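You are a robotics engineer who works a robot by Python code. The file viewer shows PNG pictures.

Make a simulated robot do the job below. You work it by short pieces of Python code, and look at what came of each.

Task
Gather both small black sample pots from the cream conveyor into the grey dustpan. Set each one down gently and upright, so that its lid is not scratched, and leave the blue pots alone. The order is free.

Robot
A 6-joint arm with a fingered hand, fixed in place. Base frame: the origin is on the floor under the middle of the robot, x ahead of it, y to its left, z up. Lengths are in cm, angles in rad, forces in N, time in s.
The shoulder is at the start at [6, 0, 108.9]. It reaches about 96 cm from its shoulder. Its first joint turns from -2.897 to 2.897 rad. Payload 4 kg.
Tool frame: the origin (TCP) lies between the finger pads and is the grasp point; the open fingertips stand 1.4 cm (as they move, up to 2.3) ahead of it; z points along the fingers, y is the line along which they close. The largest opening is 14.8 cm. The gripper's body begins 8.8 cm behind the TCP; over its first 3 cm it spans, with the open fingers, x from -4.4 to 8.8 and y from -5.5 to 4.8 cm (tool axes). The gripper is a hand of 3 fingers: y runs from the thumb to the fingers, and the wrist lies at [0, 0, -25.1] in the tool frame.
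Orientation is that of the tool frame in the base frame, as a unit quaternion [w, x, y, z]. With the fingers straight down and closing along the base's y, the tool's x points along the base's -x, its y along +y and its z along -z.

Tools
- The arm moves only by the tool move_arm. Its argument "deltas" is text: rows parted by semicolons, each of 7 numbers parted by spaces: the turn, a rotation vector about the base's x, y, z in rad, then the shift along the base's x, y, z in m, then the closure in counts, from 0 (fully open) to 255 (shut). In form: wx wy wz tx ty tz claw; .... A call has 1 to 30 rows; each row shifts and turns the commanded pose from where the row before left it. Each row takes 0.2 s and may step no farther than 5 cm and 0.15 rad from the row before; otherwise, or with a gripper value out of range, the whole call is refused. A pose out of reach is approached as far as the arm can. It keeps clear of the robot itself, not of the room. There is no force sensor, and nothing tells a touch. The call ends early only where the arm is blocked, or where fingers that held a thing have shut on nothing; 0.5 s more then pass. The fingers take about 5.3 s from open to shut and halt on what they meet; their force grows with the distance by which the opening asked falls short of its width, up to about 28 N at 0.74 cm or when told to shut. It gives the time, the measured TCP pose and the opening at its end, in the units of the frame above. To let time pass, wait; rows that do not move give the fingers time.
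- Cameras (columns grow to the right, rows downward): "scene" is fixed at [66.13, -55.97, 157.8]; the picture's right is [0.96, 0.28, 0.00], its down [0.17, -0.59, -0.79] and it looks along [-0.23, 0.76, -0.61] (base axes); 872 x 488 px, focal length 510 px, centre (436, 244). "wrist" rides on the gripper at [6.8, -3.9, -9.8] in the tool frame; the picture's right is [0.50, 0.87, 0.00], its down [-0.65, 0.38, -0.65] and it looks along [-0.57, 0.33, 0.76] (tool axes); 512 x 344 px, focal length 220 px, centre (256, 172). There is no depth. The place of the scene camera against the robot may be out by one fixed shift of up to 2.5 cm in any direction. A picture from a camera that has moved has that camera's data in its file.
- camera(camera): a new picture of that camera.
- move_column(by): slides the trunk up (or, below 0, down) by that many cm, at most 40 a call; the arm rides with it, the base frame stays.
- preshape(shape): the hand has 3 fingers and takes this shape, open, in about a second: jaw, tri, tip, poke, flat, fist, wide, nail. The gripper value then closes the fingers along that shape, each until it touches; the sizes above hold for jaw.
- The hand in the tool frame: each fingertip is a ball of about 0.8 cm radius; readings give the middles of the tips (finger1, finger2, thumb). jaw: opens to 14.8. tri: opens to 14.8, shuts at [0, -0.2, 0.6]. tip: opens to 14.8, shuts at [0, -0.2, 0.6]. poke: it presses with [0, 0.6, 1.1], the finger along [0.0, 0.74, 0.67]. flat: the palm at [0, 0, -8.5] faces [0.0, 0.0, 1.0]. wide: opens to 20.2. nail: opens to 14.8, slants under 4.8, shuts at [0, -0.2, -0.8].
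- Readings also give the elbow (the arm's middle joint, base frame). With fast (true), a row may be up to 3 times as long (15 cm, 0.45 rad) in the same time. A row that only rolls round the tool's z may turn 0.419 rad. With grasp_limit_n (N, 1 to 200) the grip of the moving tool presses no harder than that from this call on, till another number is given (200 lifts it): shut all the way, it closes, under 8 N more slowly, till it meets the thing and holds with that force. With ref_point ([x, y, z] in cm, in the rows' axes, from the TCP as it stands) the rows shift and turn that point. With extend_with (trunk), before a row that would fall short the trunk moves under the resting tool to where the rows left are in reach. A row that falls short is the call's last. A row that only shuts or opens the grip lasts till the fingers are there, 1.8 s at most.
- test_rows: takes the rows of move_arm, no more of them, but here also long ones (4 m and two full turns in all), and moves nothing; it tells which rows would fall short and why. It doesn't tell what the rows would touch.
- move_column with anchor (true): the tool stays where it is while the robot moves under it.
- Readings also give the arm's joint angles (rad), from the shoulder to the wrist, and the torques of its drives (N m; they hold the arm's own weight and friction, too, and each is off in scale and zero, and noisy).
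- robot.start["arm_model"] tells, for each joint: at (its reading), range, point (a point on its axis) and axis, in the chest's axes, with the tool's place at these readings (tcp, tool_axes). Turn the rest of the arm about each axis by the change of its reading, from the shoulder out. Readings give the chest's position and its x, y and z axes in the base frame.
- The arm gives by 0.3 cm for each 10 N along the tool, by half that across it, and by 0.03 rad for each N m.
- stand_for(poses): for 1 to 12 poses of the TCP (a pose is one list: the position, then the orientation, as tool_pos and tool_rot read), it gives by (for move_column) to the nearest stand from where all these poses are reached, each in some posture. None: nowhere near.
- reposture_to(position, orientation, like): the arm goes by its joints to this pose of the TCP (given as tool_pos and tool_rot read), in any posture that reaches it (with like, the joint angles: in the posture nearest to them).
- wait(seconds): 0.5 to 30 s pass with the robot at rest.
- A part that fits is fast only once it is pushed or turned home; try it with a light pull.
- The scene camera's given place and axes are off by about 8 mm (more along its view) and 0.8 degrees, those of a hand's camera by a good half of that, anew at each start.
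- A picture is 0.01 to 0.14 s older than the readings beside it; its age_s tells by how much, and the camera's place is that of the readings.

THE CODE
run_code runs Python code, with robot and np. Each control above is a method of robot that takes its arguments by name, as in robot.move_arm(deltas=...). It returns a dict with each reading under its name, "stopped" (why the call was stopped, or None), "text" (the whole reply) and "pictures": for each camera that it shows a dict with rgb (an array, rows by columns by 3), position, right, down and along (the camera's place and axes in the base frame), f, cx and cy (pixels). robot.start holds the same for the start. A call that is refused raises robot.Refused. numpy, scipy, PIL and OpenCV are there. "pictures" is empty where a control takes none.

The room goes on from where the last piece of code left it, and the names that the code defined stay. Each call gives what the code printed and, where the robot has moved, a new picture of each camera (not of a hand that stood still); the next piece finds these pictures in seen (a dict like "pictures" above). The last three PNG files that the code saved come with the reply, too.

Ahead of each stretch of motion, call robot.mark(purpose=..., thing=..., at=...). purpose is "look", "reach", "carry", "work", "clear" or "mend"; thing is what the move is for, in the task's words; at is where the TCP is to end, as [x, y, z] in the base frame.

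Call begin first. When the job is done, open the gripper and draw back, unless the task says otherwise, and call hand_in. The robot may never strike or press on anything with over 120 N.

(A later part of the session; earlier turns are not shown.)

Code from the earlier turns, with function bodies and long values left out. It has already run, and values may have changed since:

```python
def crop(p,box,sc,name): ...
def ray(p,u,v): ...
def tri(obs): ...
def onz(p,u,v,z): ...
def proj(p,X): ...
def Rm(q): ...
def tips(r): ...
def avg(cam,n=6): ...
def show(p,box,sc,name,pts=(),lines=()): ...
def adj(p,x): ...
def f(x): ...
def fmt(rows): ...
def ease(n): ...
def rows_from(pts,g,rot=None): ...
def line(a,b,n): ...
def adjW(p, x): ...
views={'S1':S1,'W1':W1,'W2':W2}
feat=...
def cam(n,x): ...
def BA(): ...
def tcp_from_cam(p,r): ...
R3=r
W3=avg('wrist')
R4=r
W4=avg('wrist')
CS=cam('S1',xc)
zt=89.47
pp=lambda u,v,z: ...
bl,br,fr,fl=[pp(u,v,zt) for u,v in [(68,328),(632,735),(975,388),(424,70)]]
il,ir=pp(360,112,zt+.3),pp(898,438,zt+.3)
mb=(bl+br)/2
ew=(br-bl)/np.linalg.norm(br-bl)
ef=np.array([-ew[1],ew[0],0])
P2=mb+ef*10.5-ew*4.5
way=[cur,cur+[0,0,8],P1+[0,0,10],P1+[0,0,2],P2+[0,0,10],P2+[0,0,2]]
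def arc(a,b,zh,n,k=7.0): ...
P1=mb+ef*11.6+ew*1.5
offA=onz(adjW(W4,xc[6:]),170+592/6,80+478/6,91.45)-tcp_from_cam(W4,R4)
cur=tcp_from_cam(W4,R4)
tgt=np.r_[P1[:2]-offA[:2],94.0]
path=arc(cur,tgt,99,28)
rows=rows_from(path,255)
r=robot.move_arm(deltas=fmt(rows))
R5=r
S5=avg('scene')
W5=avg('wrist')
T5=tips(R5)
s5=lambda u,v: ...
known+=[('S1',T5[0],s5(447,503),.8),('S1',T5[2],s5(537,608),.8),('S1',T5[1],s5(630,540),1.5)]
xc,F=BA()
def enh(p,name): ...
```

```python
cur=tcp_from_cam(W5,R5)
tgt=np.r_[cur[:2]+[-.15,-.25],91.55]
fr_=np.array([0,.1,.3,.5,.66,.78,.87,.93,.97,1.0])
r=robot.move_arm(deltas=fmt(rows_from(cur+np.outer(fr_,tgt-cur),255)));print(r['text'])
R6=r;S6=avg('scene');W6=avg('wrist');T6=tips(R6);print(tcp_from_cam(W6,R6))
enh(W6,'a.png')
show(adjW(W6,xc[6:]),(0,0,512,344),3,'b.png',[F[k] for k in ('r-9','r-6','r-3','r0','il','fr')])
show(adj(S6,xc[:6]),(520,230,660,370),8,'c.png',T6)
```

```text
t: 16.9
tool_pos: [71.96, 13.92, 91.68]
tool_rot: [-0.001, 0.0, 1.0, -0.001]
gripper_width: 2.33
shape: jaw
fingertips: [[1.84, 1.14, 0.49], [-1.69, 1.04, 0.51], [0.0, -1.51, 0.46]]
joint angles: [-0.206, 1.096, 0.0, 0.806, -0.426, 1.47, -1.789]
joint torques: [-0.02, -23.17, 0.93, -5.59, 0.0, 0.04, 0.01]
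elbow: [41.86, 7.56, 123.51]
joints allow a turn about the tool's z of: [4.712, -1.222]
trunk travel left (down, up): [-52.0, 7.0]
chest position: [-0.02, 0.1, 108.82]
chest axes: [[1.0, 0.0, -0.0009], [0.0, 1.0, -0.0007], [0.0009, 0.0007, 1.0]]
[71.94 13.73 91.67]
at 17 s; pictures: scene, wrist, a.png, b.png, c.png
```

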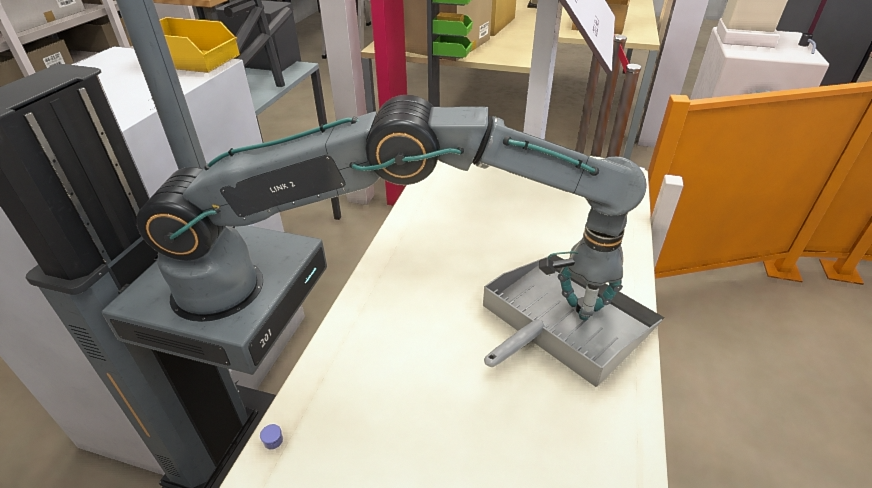

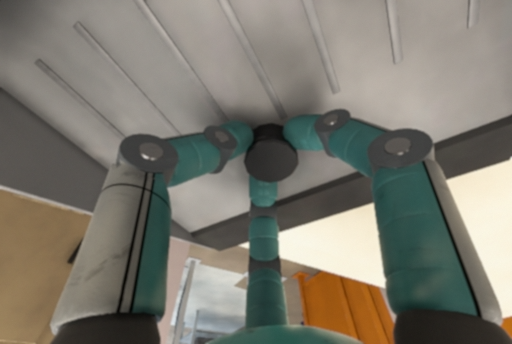

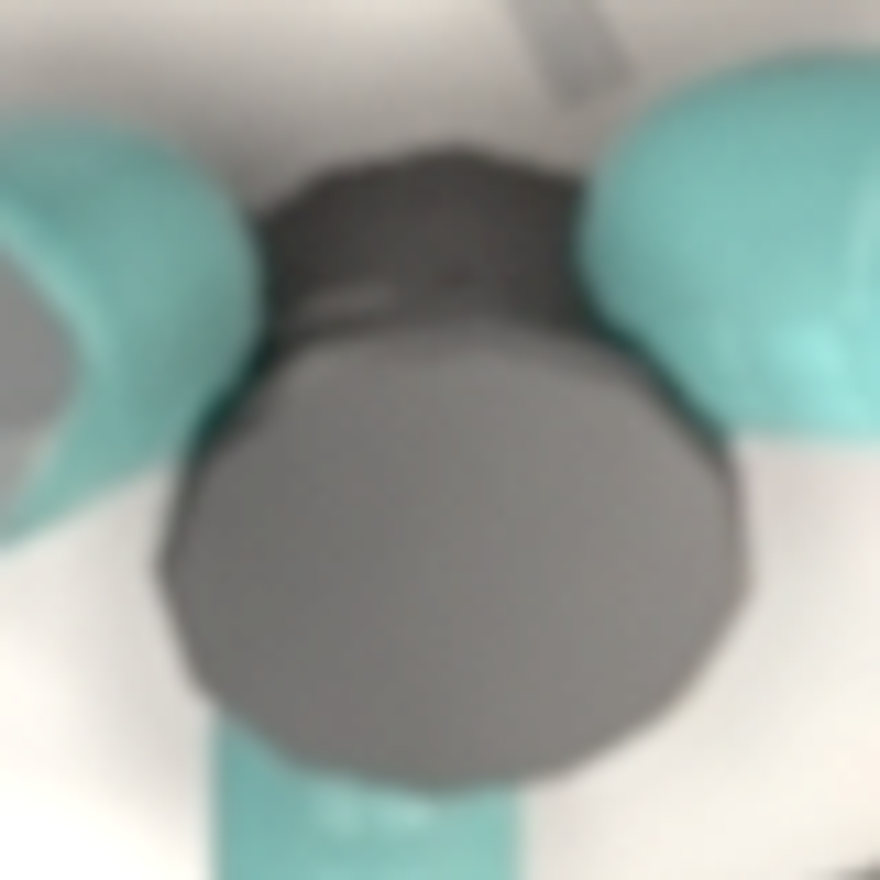

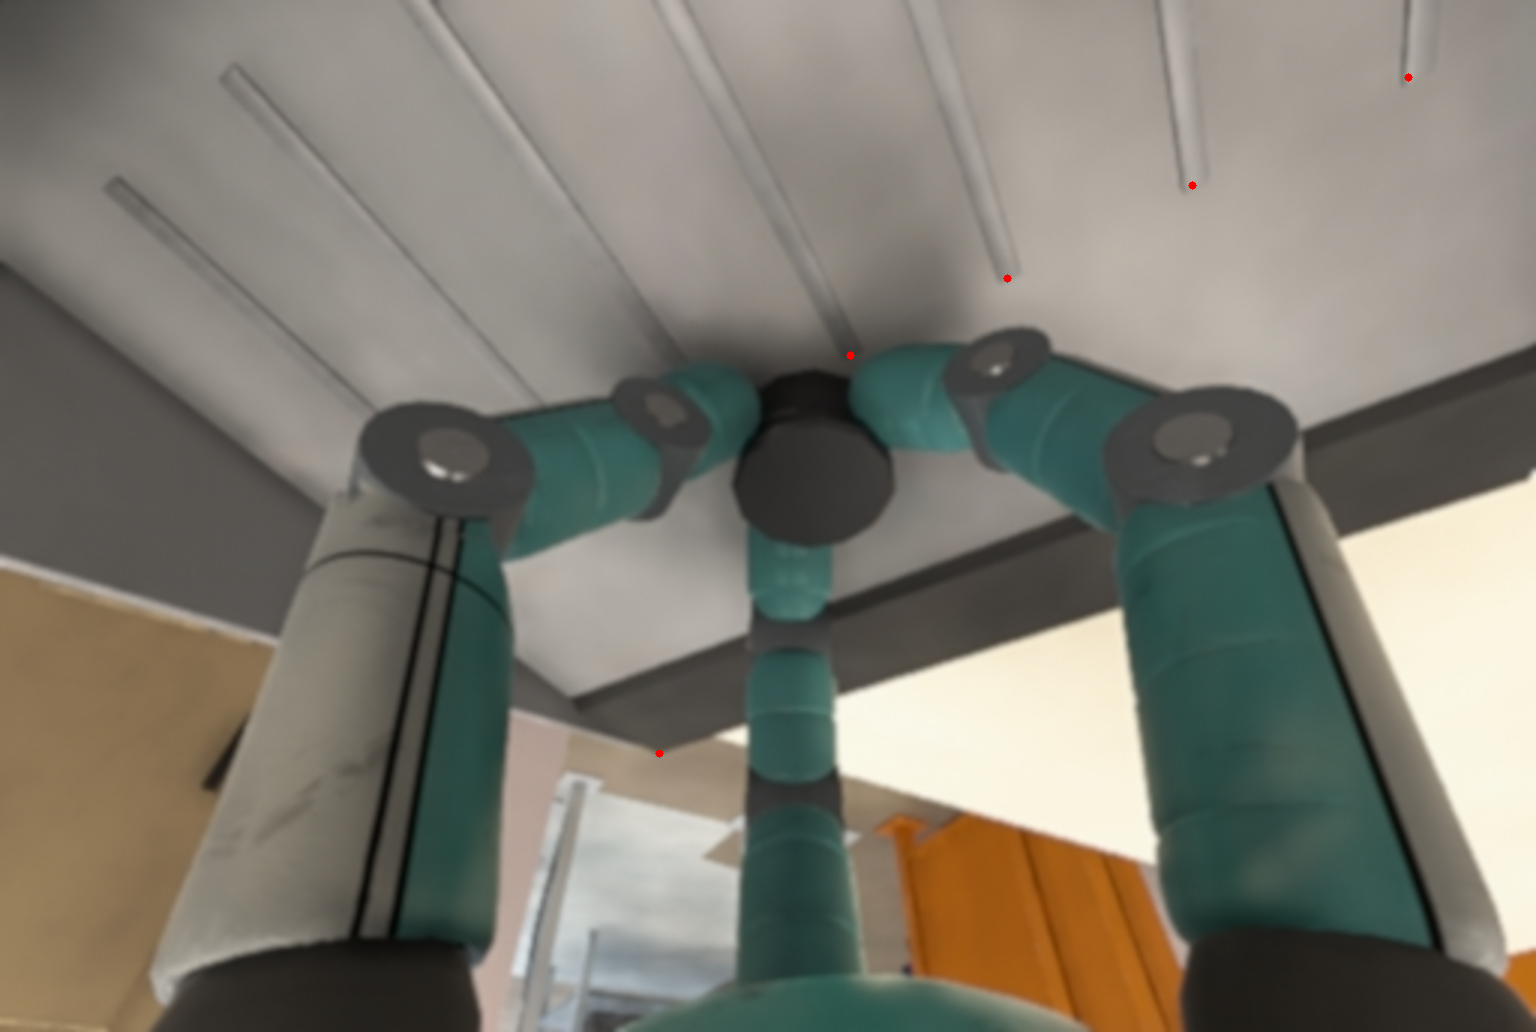

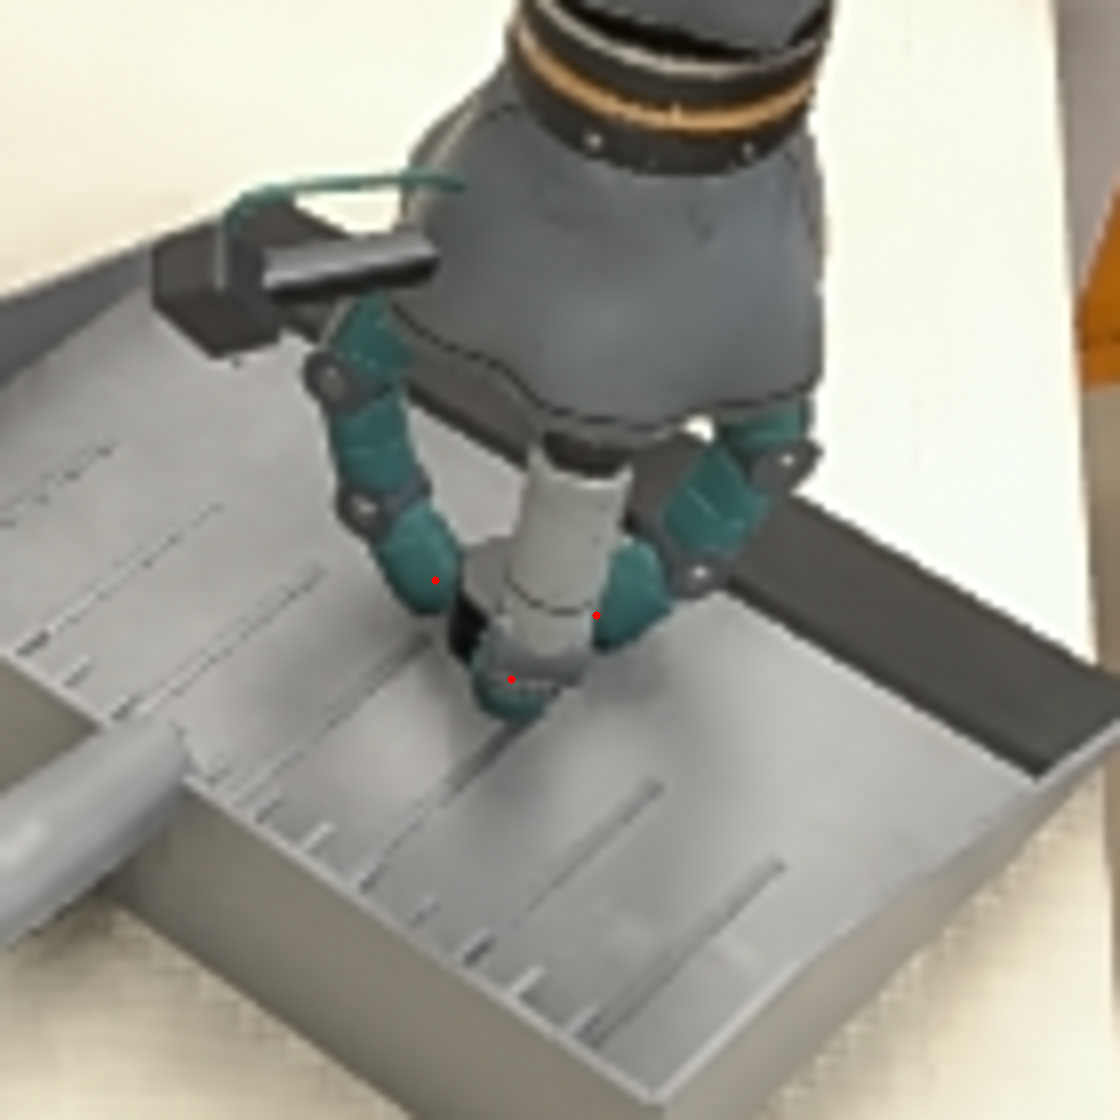

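```python
robot.mark(purpose='clear',thing='small black sample pot',at=[72.0,13.9,91.7])
r=robot.move_arm(deltas='0 0 0 0 0 0 172');print(r['text'])
R7=r;W7=avg('wrist');print(tcp_from_cam(W7,R7))
enh(W7,'a.png')
```

```text
t: 18.4
tool_pos: [71.99, 13.73, 91.67]
tool_rot: [-0.001, 0.0, 1.0, -0.001]
gripper_width: 4.83
shape: jaw
fingertips: [[2.78, 1.73, 0.58], [-2.85, 1.56, 0.61], [0.05, -3.2, 0.57]]
joint angles: [-0.206, 1.096, 0.0, 0.808, -0.426, 1.468, -1.789]
joint torques: [-0.92, -24.46, 0.69, -6.35, -0.01, -0.02, -0.02]
elbow: [41.86, 7.56, 123.51]
joints allow a turn about the tool's z of: [4.712, -1.222]
trunk travel left (down, up): [-52.0, 7.0]
chest position: [0.0, 0.1, 108.81]
chest axes: [[1.0, 0.0, -0.001], [0.0, 1.0, -0.0007], [0.001, 0.0007, 1.0]]
[72.   13.68 91.62]
at 18 s; pictures: scene, wrist, a.png
```

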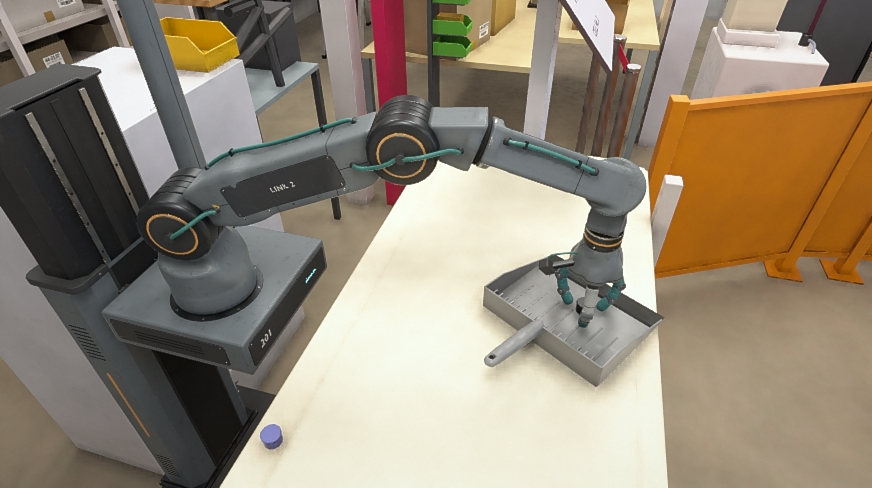

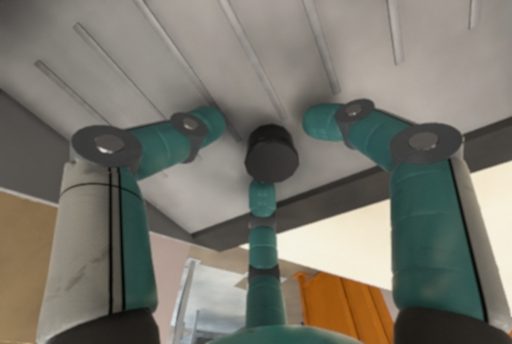

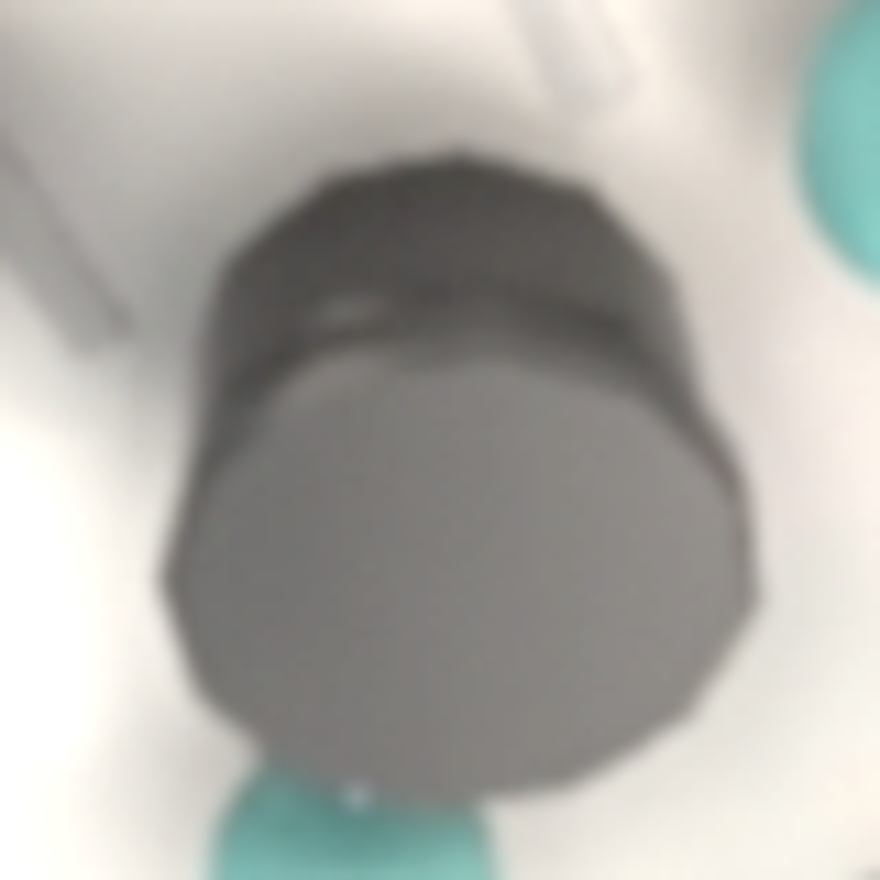

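```python
Bs=[onz(cam(n,xc),*uv,91.48) for n,uv,_ in feat['B']];print(Bs)
Bp=(Bs[1]+Bs[2])/2
th=np.linspace(0,2*np.pi,40)
circ=lambda c,R:[np.array(c)+R*np.array([np.cos(t),np.sin(t),0]) for t in th]
show(cam('W3',xc),(340,150,420,230),10,'a.png',lines=[circ(Bp,1.45),circ(Bp-[0,0,2],1.3)])
def arc2(a,b,zh,n,k=7.0,up=2.5,dn=2.5):
    a=np.array(a,float);b=np.array(b,float)
    P=np.vstack([a,arc(a+[0,0,up],b+[0,0,dn],zh,300,k),b])
    L=np.r_[0,np.cumsum(np.linalg.norm(np.diff(P,axis=0),axis=1))]
    sN=ease(n)*L[-1]
    return np.c_[[np.interp(sN,L,P[:,i]) for i in range(3)]].T
cur=tcp_from_cam(W7,R7)
tgt=np.r_[Bp[:2],91.25]
path=arc2(cur,tgt,99,30);print(path)
rows=rows_from(path,[168,164]+[162]*28)
print(robot.test_rows(deltas=fmt(rows))['text'])
```

```text
[array([28.49, 64.34, 91.48]), array([28.62, 64.12, 91.48]), array([28.6 , 64.3 , 91.48])]
[[72.   13.68 91.62]
 [72.   13.68 91.83]
 [72.   13.68 92.47]
 [72.   13.68 93.53]
 [71.98 13.7  94.99]
 [71.73 13.99 96.8 ]
 [70.73 15.16 98.33]
 [69.1  17.05 98.9 ]
 [67.22 19.24 99.  ]
 [65.16 21.65 99.  ]
 [62.92 24.25 99.  ]
 [60.55 27.01 99.  ]
 [58.07 29.91 99.  ]
 [55.49 32.9  99.  ]
 [52.86 35.96 99.  ]
 [50.21 39.06 99.  ]
 [47.55 42.15 99.  ]
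 [44.92 45.22 99.  ]
 [42.35 48.21 99.  ]
 [39.86 51.1  99.  ]
 [37.49 53.87 99.  ]
 [35.26 56.47 99.  ]
 [33.19 58.88 99.  ]
 [31.31 61.06 98.86]
 [29.71 62.92 98.15]
 [28.83 63.95 96.45]
 [28.62 64.19 94.62]
 [28.61 64.21 93.16]
 [28.61 64.21 92.1 ]
 [28.61 64.21 91.46]
 [28.61 64.21 91.25]]
every row is in reach
fingertips at the last pose, as now bent (base frame): [[25.8, 66.1, 90.6], [31.4, 66.0, 90.6], [28.6, 61.2, 90.6]]
at 18 s; pictures: scene, wrist, a.png
```

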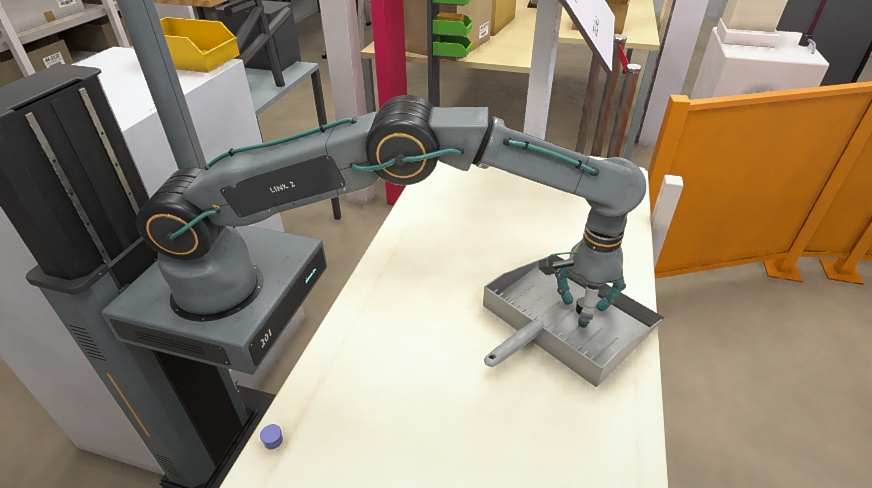

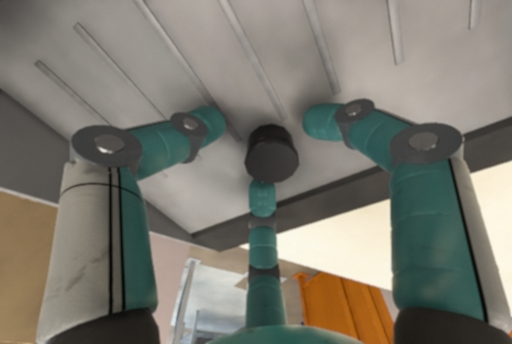

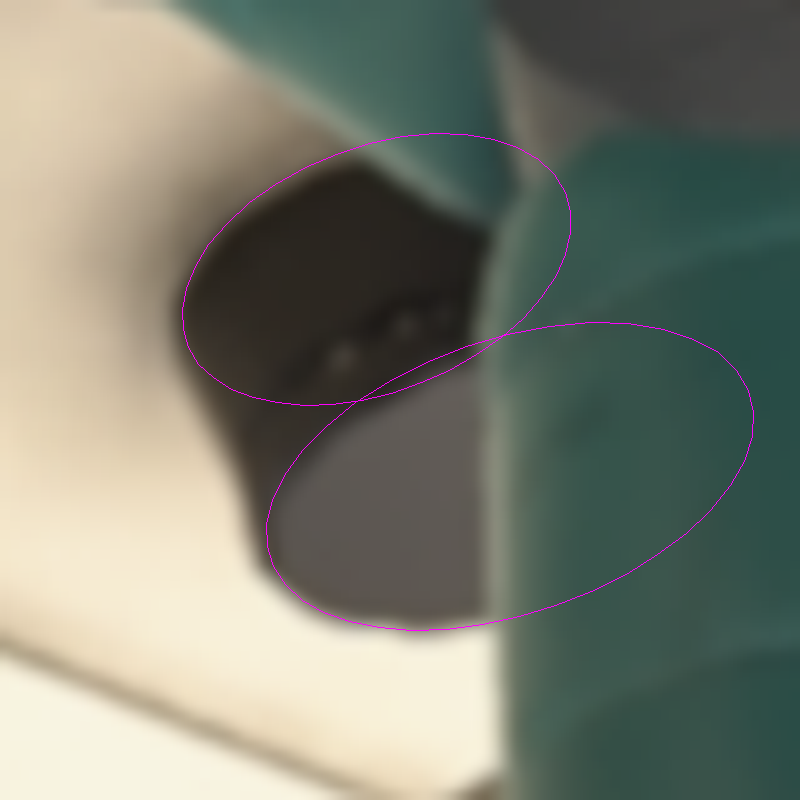

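```python
tgt=np.array([28.62,64.0,91.25])
rows=rows_from(arc2(cur,tgt,99,30),[168,164]+[162]*25+[166,170,172])
robot.mark(purpose='reach',thing='second small black sample pot',at=tgt.tolist())
r=robot.move_arm(deltas=fmt(rows));print(r['text'])
R8=r;W8=avg('wrist');S8=avg('scene');T8=tips(R8);print(tcp_from_cam(W8,R8))
show(adjW(W8,xc[6:]),(170,80,350,230),6,'a.png',list(T8)+[Bp])
show(adj(S8,xc[:6]),(520,230,660,370),8,'c.png')
```

```text
t: 25.7
tool_pos: [28.71, 64.2, 91.3]
tool_rot: [-0.001, 0.0, 1.0, -0.001]
gripper_width: 4.89
shape: jaw
fingertips: [[2.76, 1.61, 0.69], [-2.68, 1.56, 0.46], [0.05, -3.2, 0.57]]
joint angles: [-1.23, 1.126, 0.0, 0.752, -0.436, 1.501, -0.777]
joint torques: [0.17, -24.85, 0.76, -6.35, 0.1, -0.05, -0.05]
elbow: [18.63, 34.8, 122.69]
joints allow a turn about the tool's z of: [3.665, -2.094]
trunk travel left (down, up): [-52.0, 7.0]
chest position: [-0.02, 0.2, 108.89]
chest axes: [[1.0, 0.0, 0.0], [0.0, 1.0, -0.0018], [0.0, 0.0018, 1.0]]
[28.63 64.08 91.14]
at 26 s; pictures: scene, wrist, a.png, c.png
```

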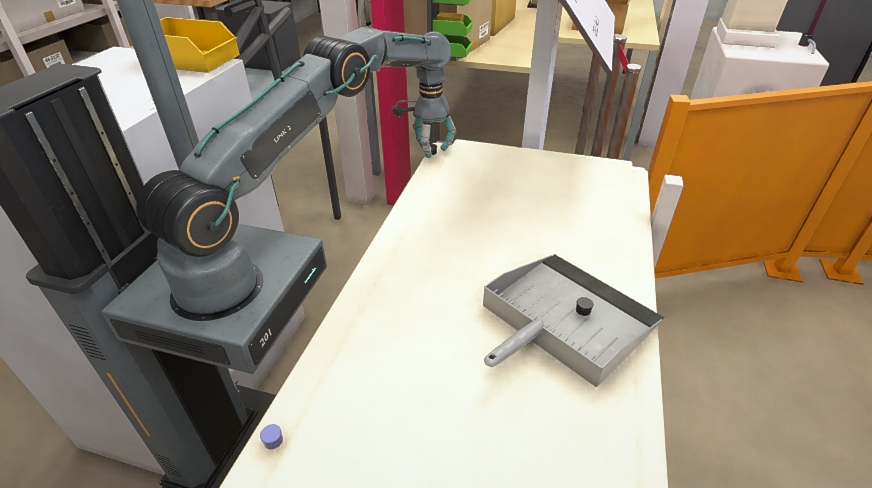

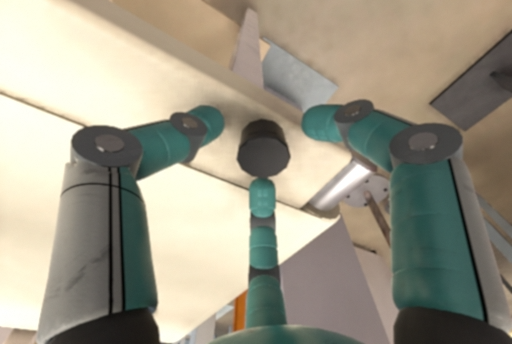

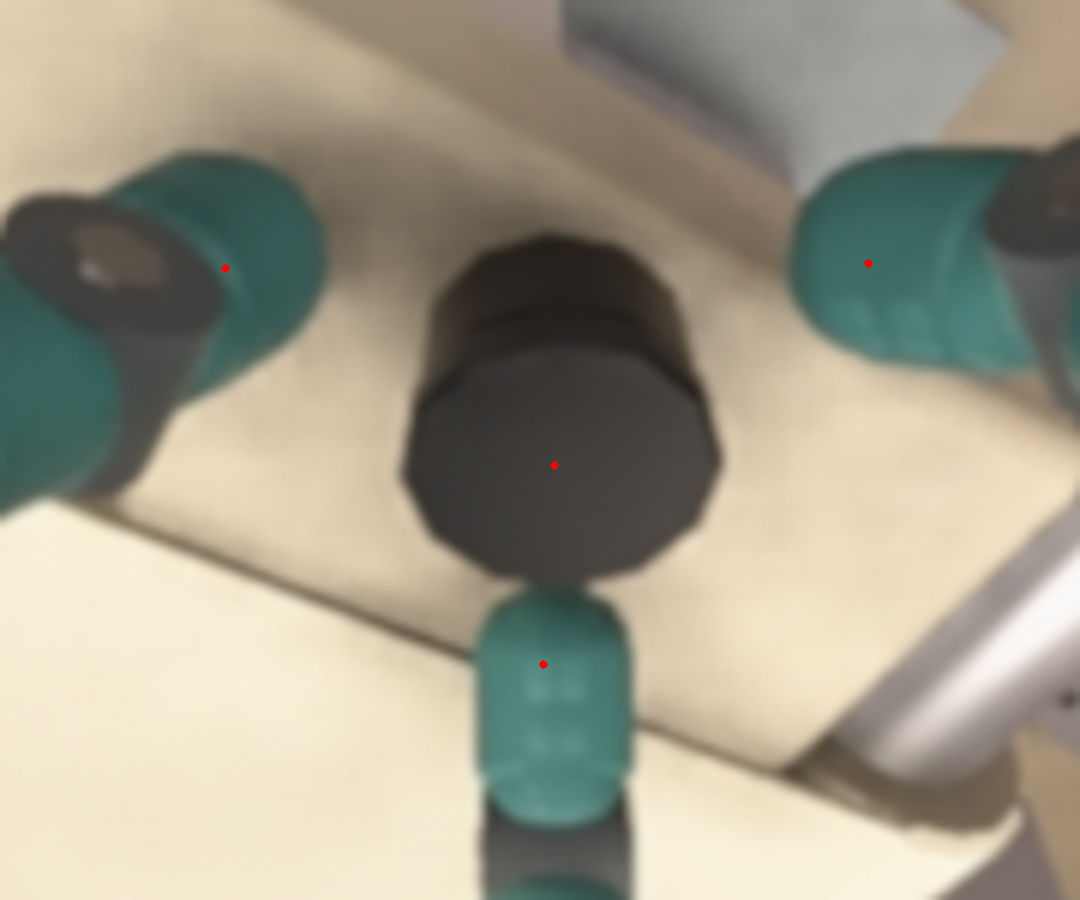

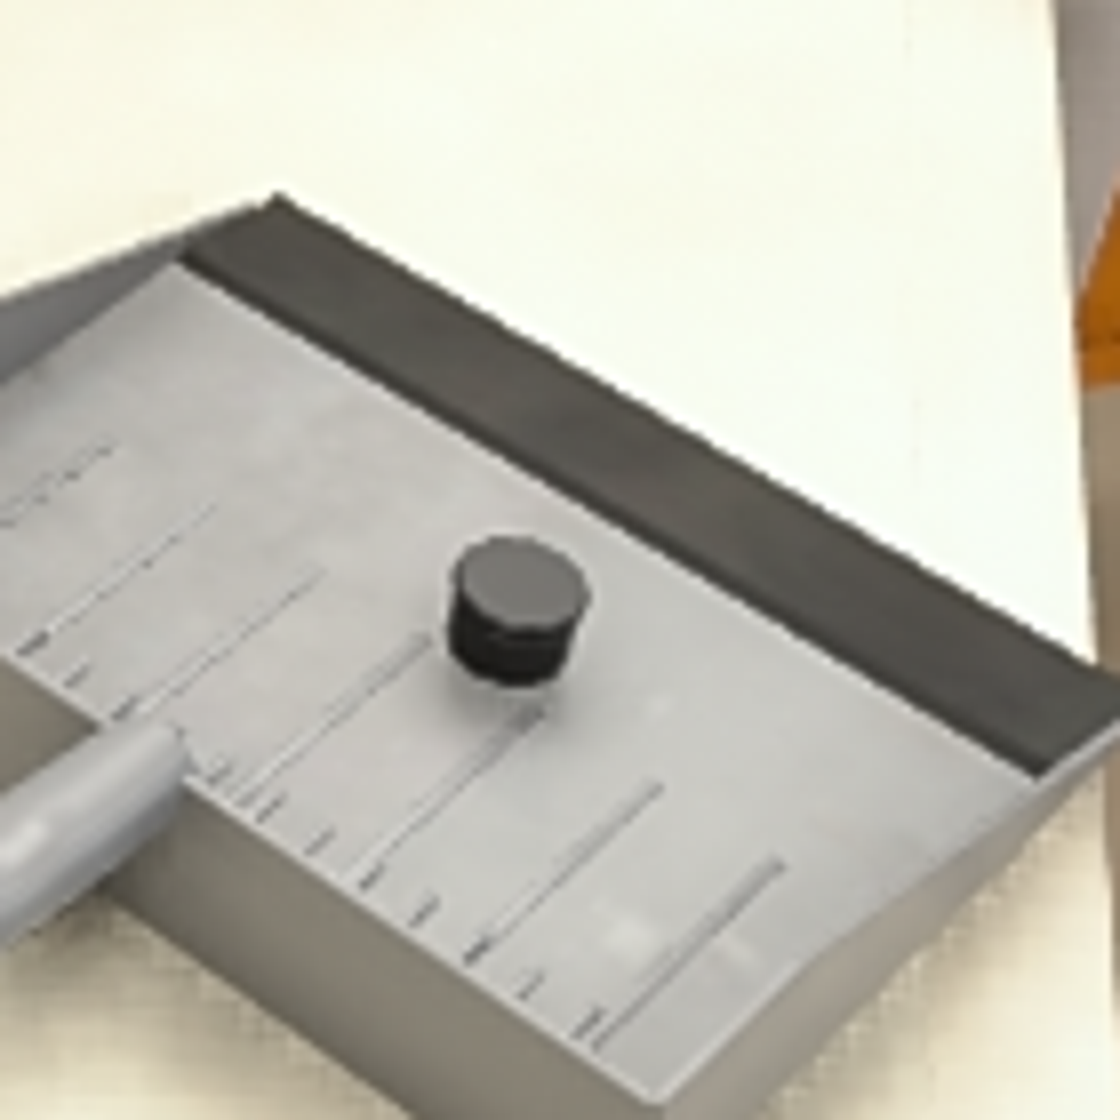

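```python
r=robot.move_arm(deltas='0 0 0 0 0 0 255',grasp_limit_n=8)
print(r['text'])
R9=r;W9=avg('wrist');print(tcp_from_cam(W9,R9))
enh(W9,'a.png')
```

```text
t: 27.3
tool_pos: [28.72, 64.19, 91.28]
tool_rot: [-0.001, 0.0, 1.0, -0.001]
gripper_width: 2.39
shape: jaw
fingertips: [[1.66, 0.94, 0.58], [-1.71, 1.0, 0.65], [-0.02, -1.89, 0.54]]
joint angles: [-1.23, 1.126, 0.0, 0.752, -0.436, 1.501, -0.777]
joint torques: [-0.41, -24.63, 0.69, -6.84, 0.07, 0.04, -0.01]
elbow: [18.63, 34.8, 122.69]
joints allow a turn about the tool's z of: [3.665, -2.094]
trunk travel left (down, up): [-52.0, 7.0]
chest position: [-0.02, 0.2, 108.89]
chest axes: [[1.0, 0.0, 0.0], [0.0, 1.0, -0.0018], [0.0, 0.0018, 1.0]]
[28.63 64.07 91.12]
at 27 s; pictures: scene, wrist, a.png
```

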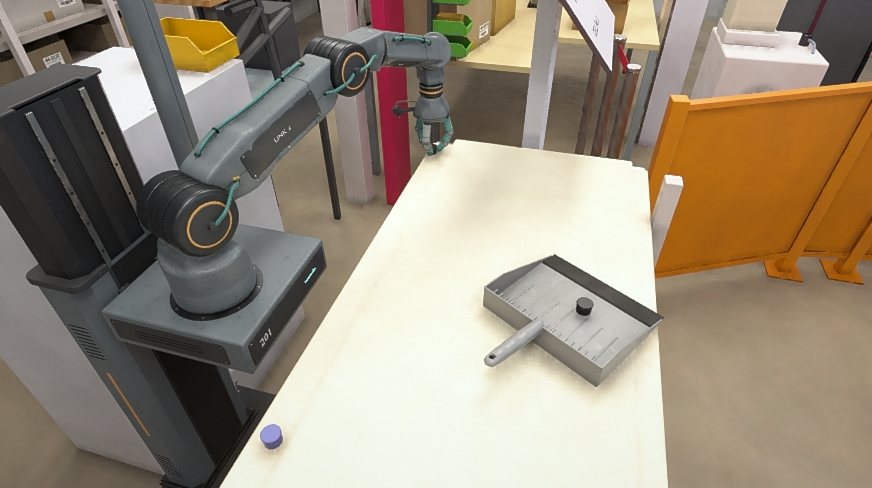

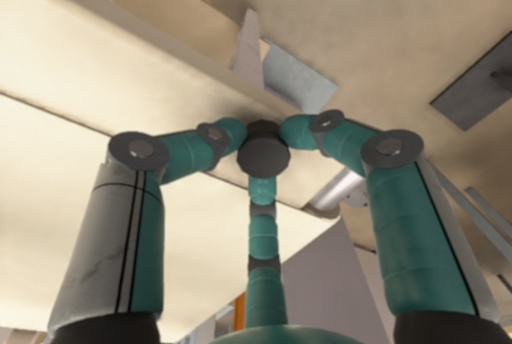

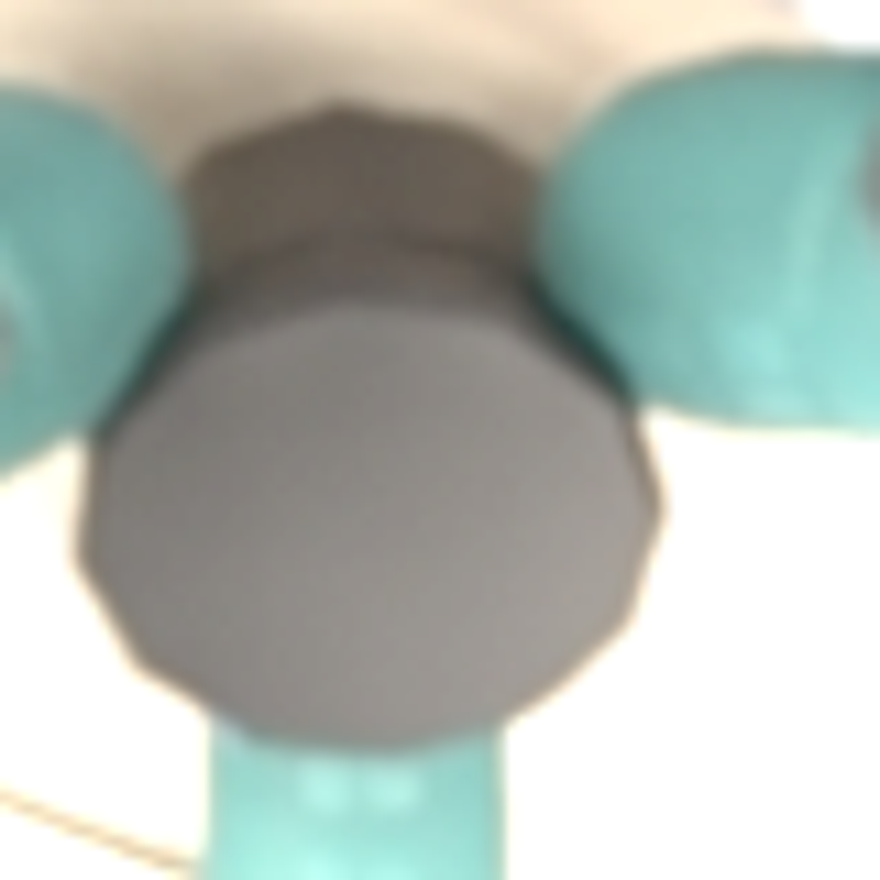

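```python
cur=tcp_from_cam(W9,R9)
tgt=np.array([66.9,17.1,92.8])
rows=rows_from(arc2(cur,tgt,99,29,up=1.5,dn=1.5),255)
print(robot.test_rows(deltas=fmt(rows))['text'])
robot.mark(purpose='carry',thing='second small black sample pot',at=[66.9,17.1,91.55])
r=robot.move_arm(deltas=fmt(rows));print(r['text'])
R10=r;W10=avg('wrist');S10=avg('scene');print(tcp_from_cam(W10,R10))
enh(W10,'a.png')
show(adjW(W10,xc[6:]),(0,0,512,344),3,'b.png',[F[k] for k in ('r-9','r-6','r-3','r0','il','fr')])
```

```text
every row is in reach
fingertips at the last pose, as now bent (base frame): [[65.2, 18.1, 92.3], [68.6, 18.2, 92.3], [66.9, 15.3, 92.3]]
t: 34.0
tool_pos: [66.98, 17.16, 92.91]
tool_rot: [-0.001, 0.0, 1.0, -0.001]
gripper_width: 2.4
shape: jaw
fingertips: [[1.7, 1.05, 0.6], [-1.71, 1.0, 0.65], [-0.02, -1.89, 0.54]]
joint angles: [-0.272, 0.935, 0.0, 1.114, -0.36, 1.286, -1.656]
joint torques: [-0.74, -23.15, 0.58, -6.98, -0.13, 0.07, 0.0]
elbow: [38.9, 9.14, 129.13]
joints allow a turn about the tool's z of: [4.538, -1.222]
trunk travel left (down, up): [-52.0, 7.0]
chest position: [-0.01, 0.0, 108.93]
chest axes: [[1.0, 0.0, -0.0009], [0.0, 1.0, -0.0008], [0.0009, 0.0008, 1.0]]
[66.97 16.91 92.8 ]
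at 34 s; pictures: scene, wrist, a.png, b.png
```

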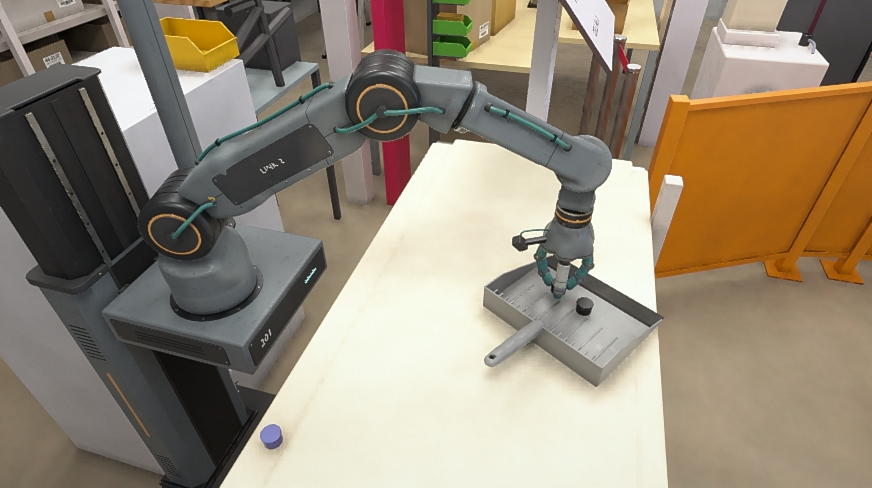

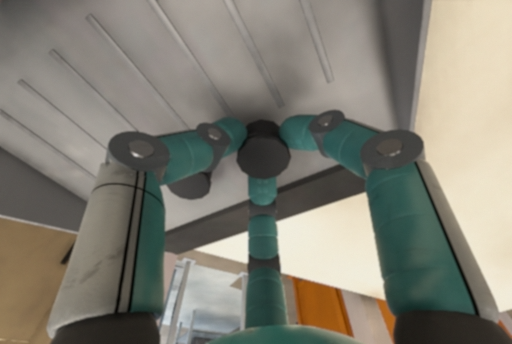

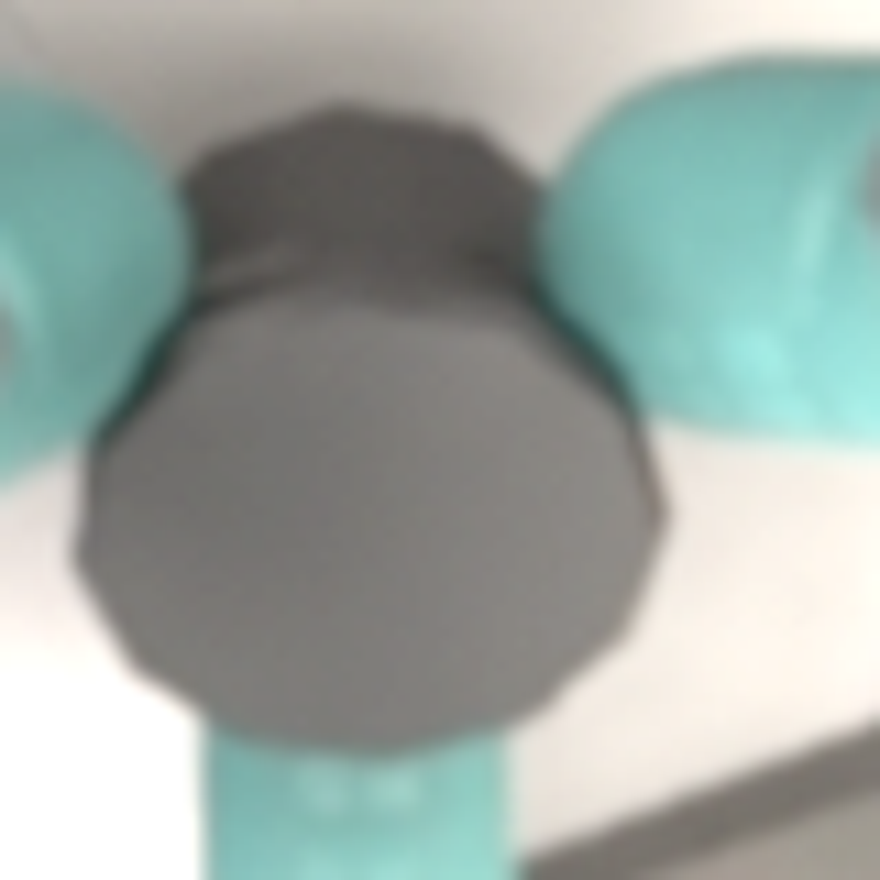

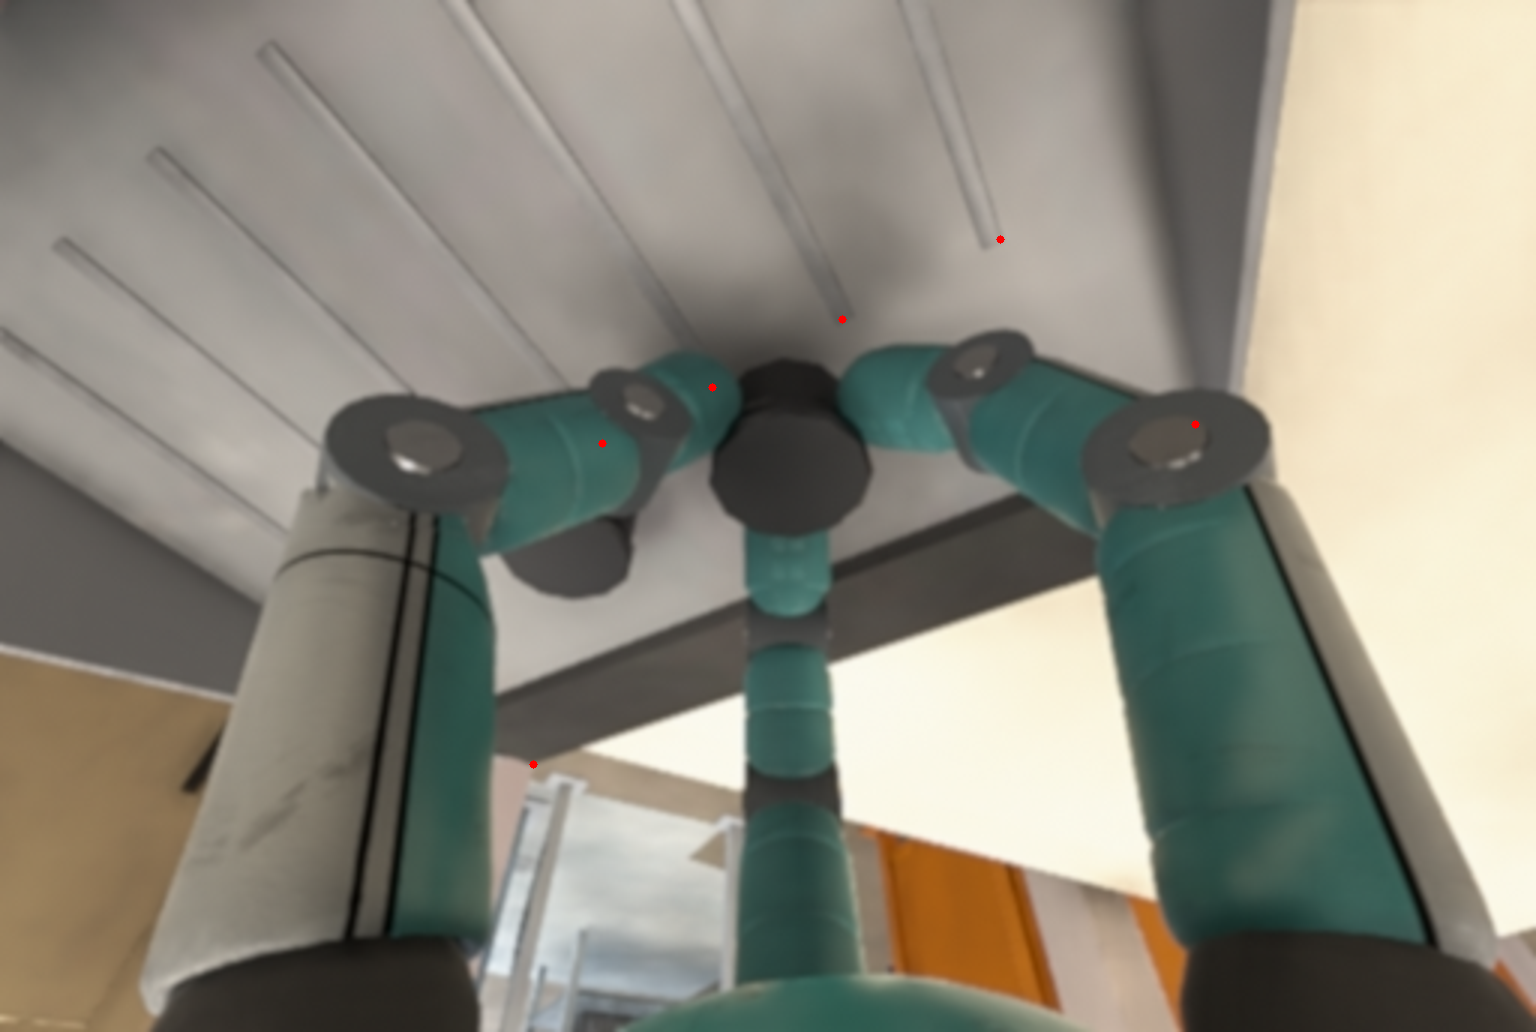

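```python
def lid(Wk,Rk,uv,D=2.92):
    C=adjW(Wk,xc[6:]);t=tcp_from_cam(Wk,Rk);o=C['position']
    pv=[onz(C,230+u/11,110+v/11,t[2]) for u,v in uv];k=D/np.linalg.norm(pv[0]-pv[1])
    c=o+((pv[0]+pv[1])/2-o)*k;return c,c-t
l7=lid(W7,R7,[(160,578),(764,600)]);l10=lid(W10,R10,[(72,560),(674,515)]);l9=lid(W9,R9,[(74,555),(668,512)])
print(l7,l9,l10)
dz=l7[0][2]-l10[0][2]-0.12;print(dz)
assert -1.45<dz<-0.9
cur=tcp_from_cam(W10,R10)
fr_=np.array([0,.2,.45,.65,.8,.9,.96,1.0])
r=robot.move_arm(deltas=fmt(rows_from(cur+np.outer(fr_,[-.05,.1,dz]),255)));print(r['text'])
R11=r;W11=avg('wrist');print(tcp_from_cam(W11,R11),cur[2]+dz)
enh(W11,'a.png')
```

```text
(array([71.88, 14.37, 92.23]), array([-0.12,  0.69,  0.61])) (array([28.68, 64.33, 91.38]), array([0.05, 0.26, 0.26])) (array([66.95, 17.14, 93.2 ]), array([-0.02,  0.23,  0.4 ]))
-1.0869672218055895
t: 35.5
tool_pos: [66.86, 17.19, 91.95]
tool_rot: [-0.001, -0.001, 1.0, -0.001]
gripper_width: 2.4
shape: jaw
fingertips: [[1.7, 1.05, 0.6], [-1.71, 1.0, 0.65], [-0.02, -1.89, 0.54]]
joint angles: [-0.276, 0.946, 0.0, 1.126, -0.351, 1.258, -1.644]
joint torques: [-0.72, -22.3, 0.67, -6.71, 0.0, -0.07, -0.01]
elbow: [38.9, 9.52, 128.82]
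joints allow a turn about the tool's z of: [4.538, -1.222]
trunk travel left (down, up): [-52.0, 7.0]
chest position: [-0.01, 0.01, 108.93]
chest axes: [[1.0, 0.0, -0.0009], [0.0, 1.0, -0.0008], [0.0009, 0.0008, 1.0]]
[66.85 17.11 91.9 ] 91.71167202091593
at 36 s; pictures: scene, wrist, a.png
```

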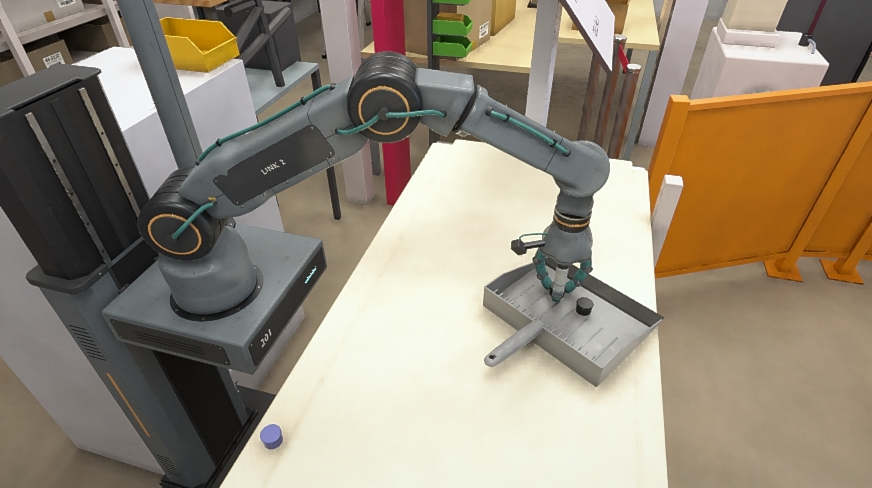

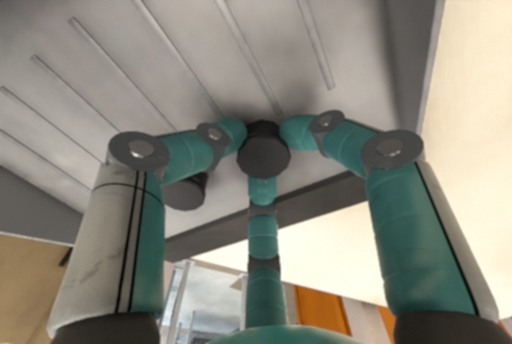

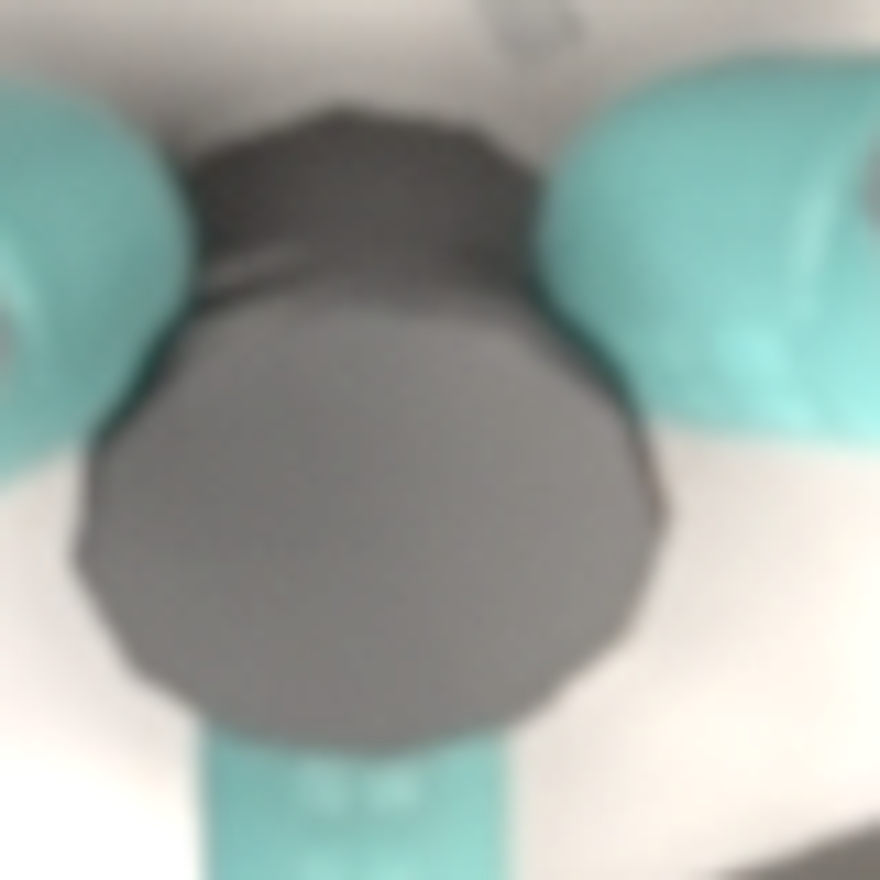

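```python
r=robot.move_arm(deltas='0 0 0 0 0 -0.0011 255; 0 0 0 0 0 -0.001 255; 0 0 0 0 0 -0.0007 255');print(r['text'])
R12=r;W12=avg('wrist');print(tcp_from_cam(W12,R12))
enh(W12,'a.png')
```

```text
t: 36.4
tool_pos: [66.79, 17.28, 91.78]
tool_rot: [0.0, 0.0, 1.0, -0.001]
gripper_width: 2.42
shape: jaw
fingertips: [[1.7, 1.05, 0.6], [-1.71, 1.0, 0.65], [-0.01, -1.85, 0.46]]
joint angles: [-0.276, 0.948, 0.0, 1.127, -0.349, 1.253, -1.642]
joint torques: [-0.8, -18.45, 0.22, -4.86, 0.08, -0.14, -0.01]
elbow: [38.42, 9.36, 128.54]
joints allow a turn about the tool's z of: [4.538, -1.222]
trunk travel left (down, up): [-52.0, 7.0]
chest position: [-0.05, -0.01, 108.94]
chest axes: [[1.0, 0.0, -0.0005], [0.0, 1.0, -0.0007], [0.0005, 0.0007, 1.0]]
[66.97 17.2  91.75]
at 36 s; pictures: scene, wrist, a.png
```

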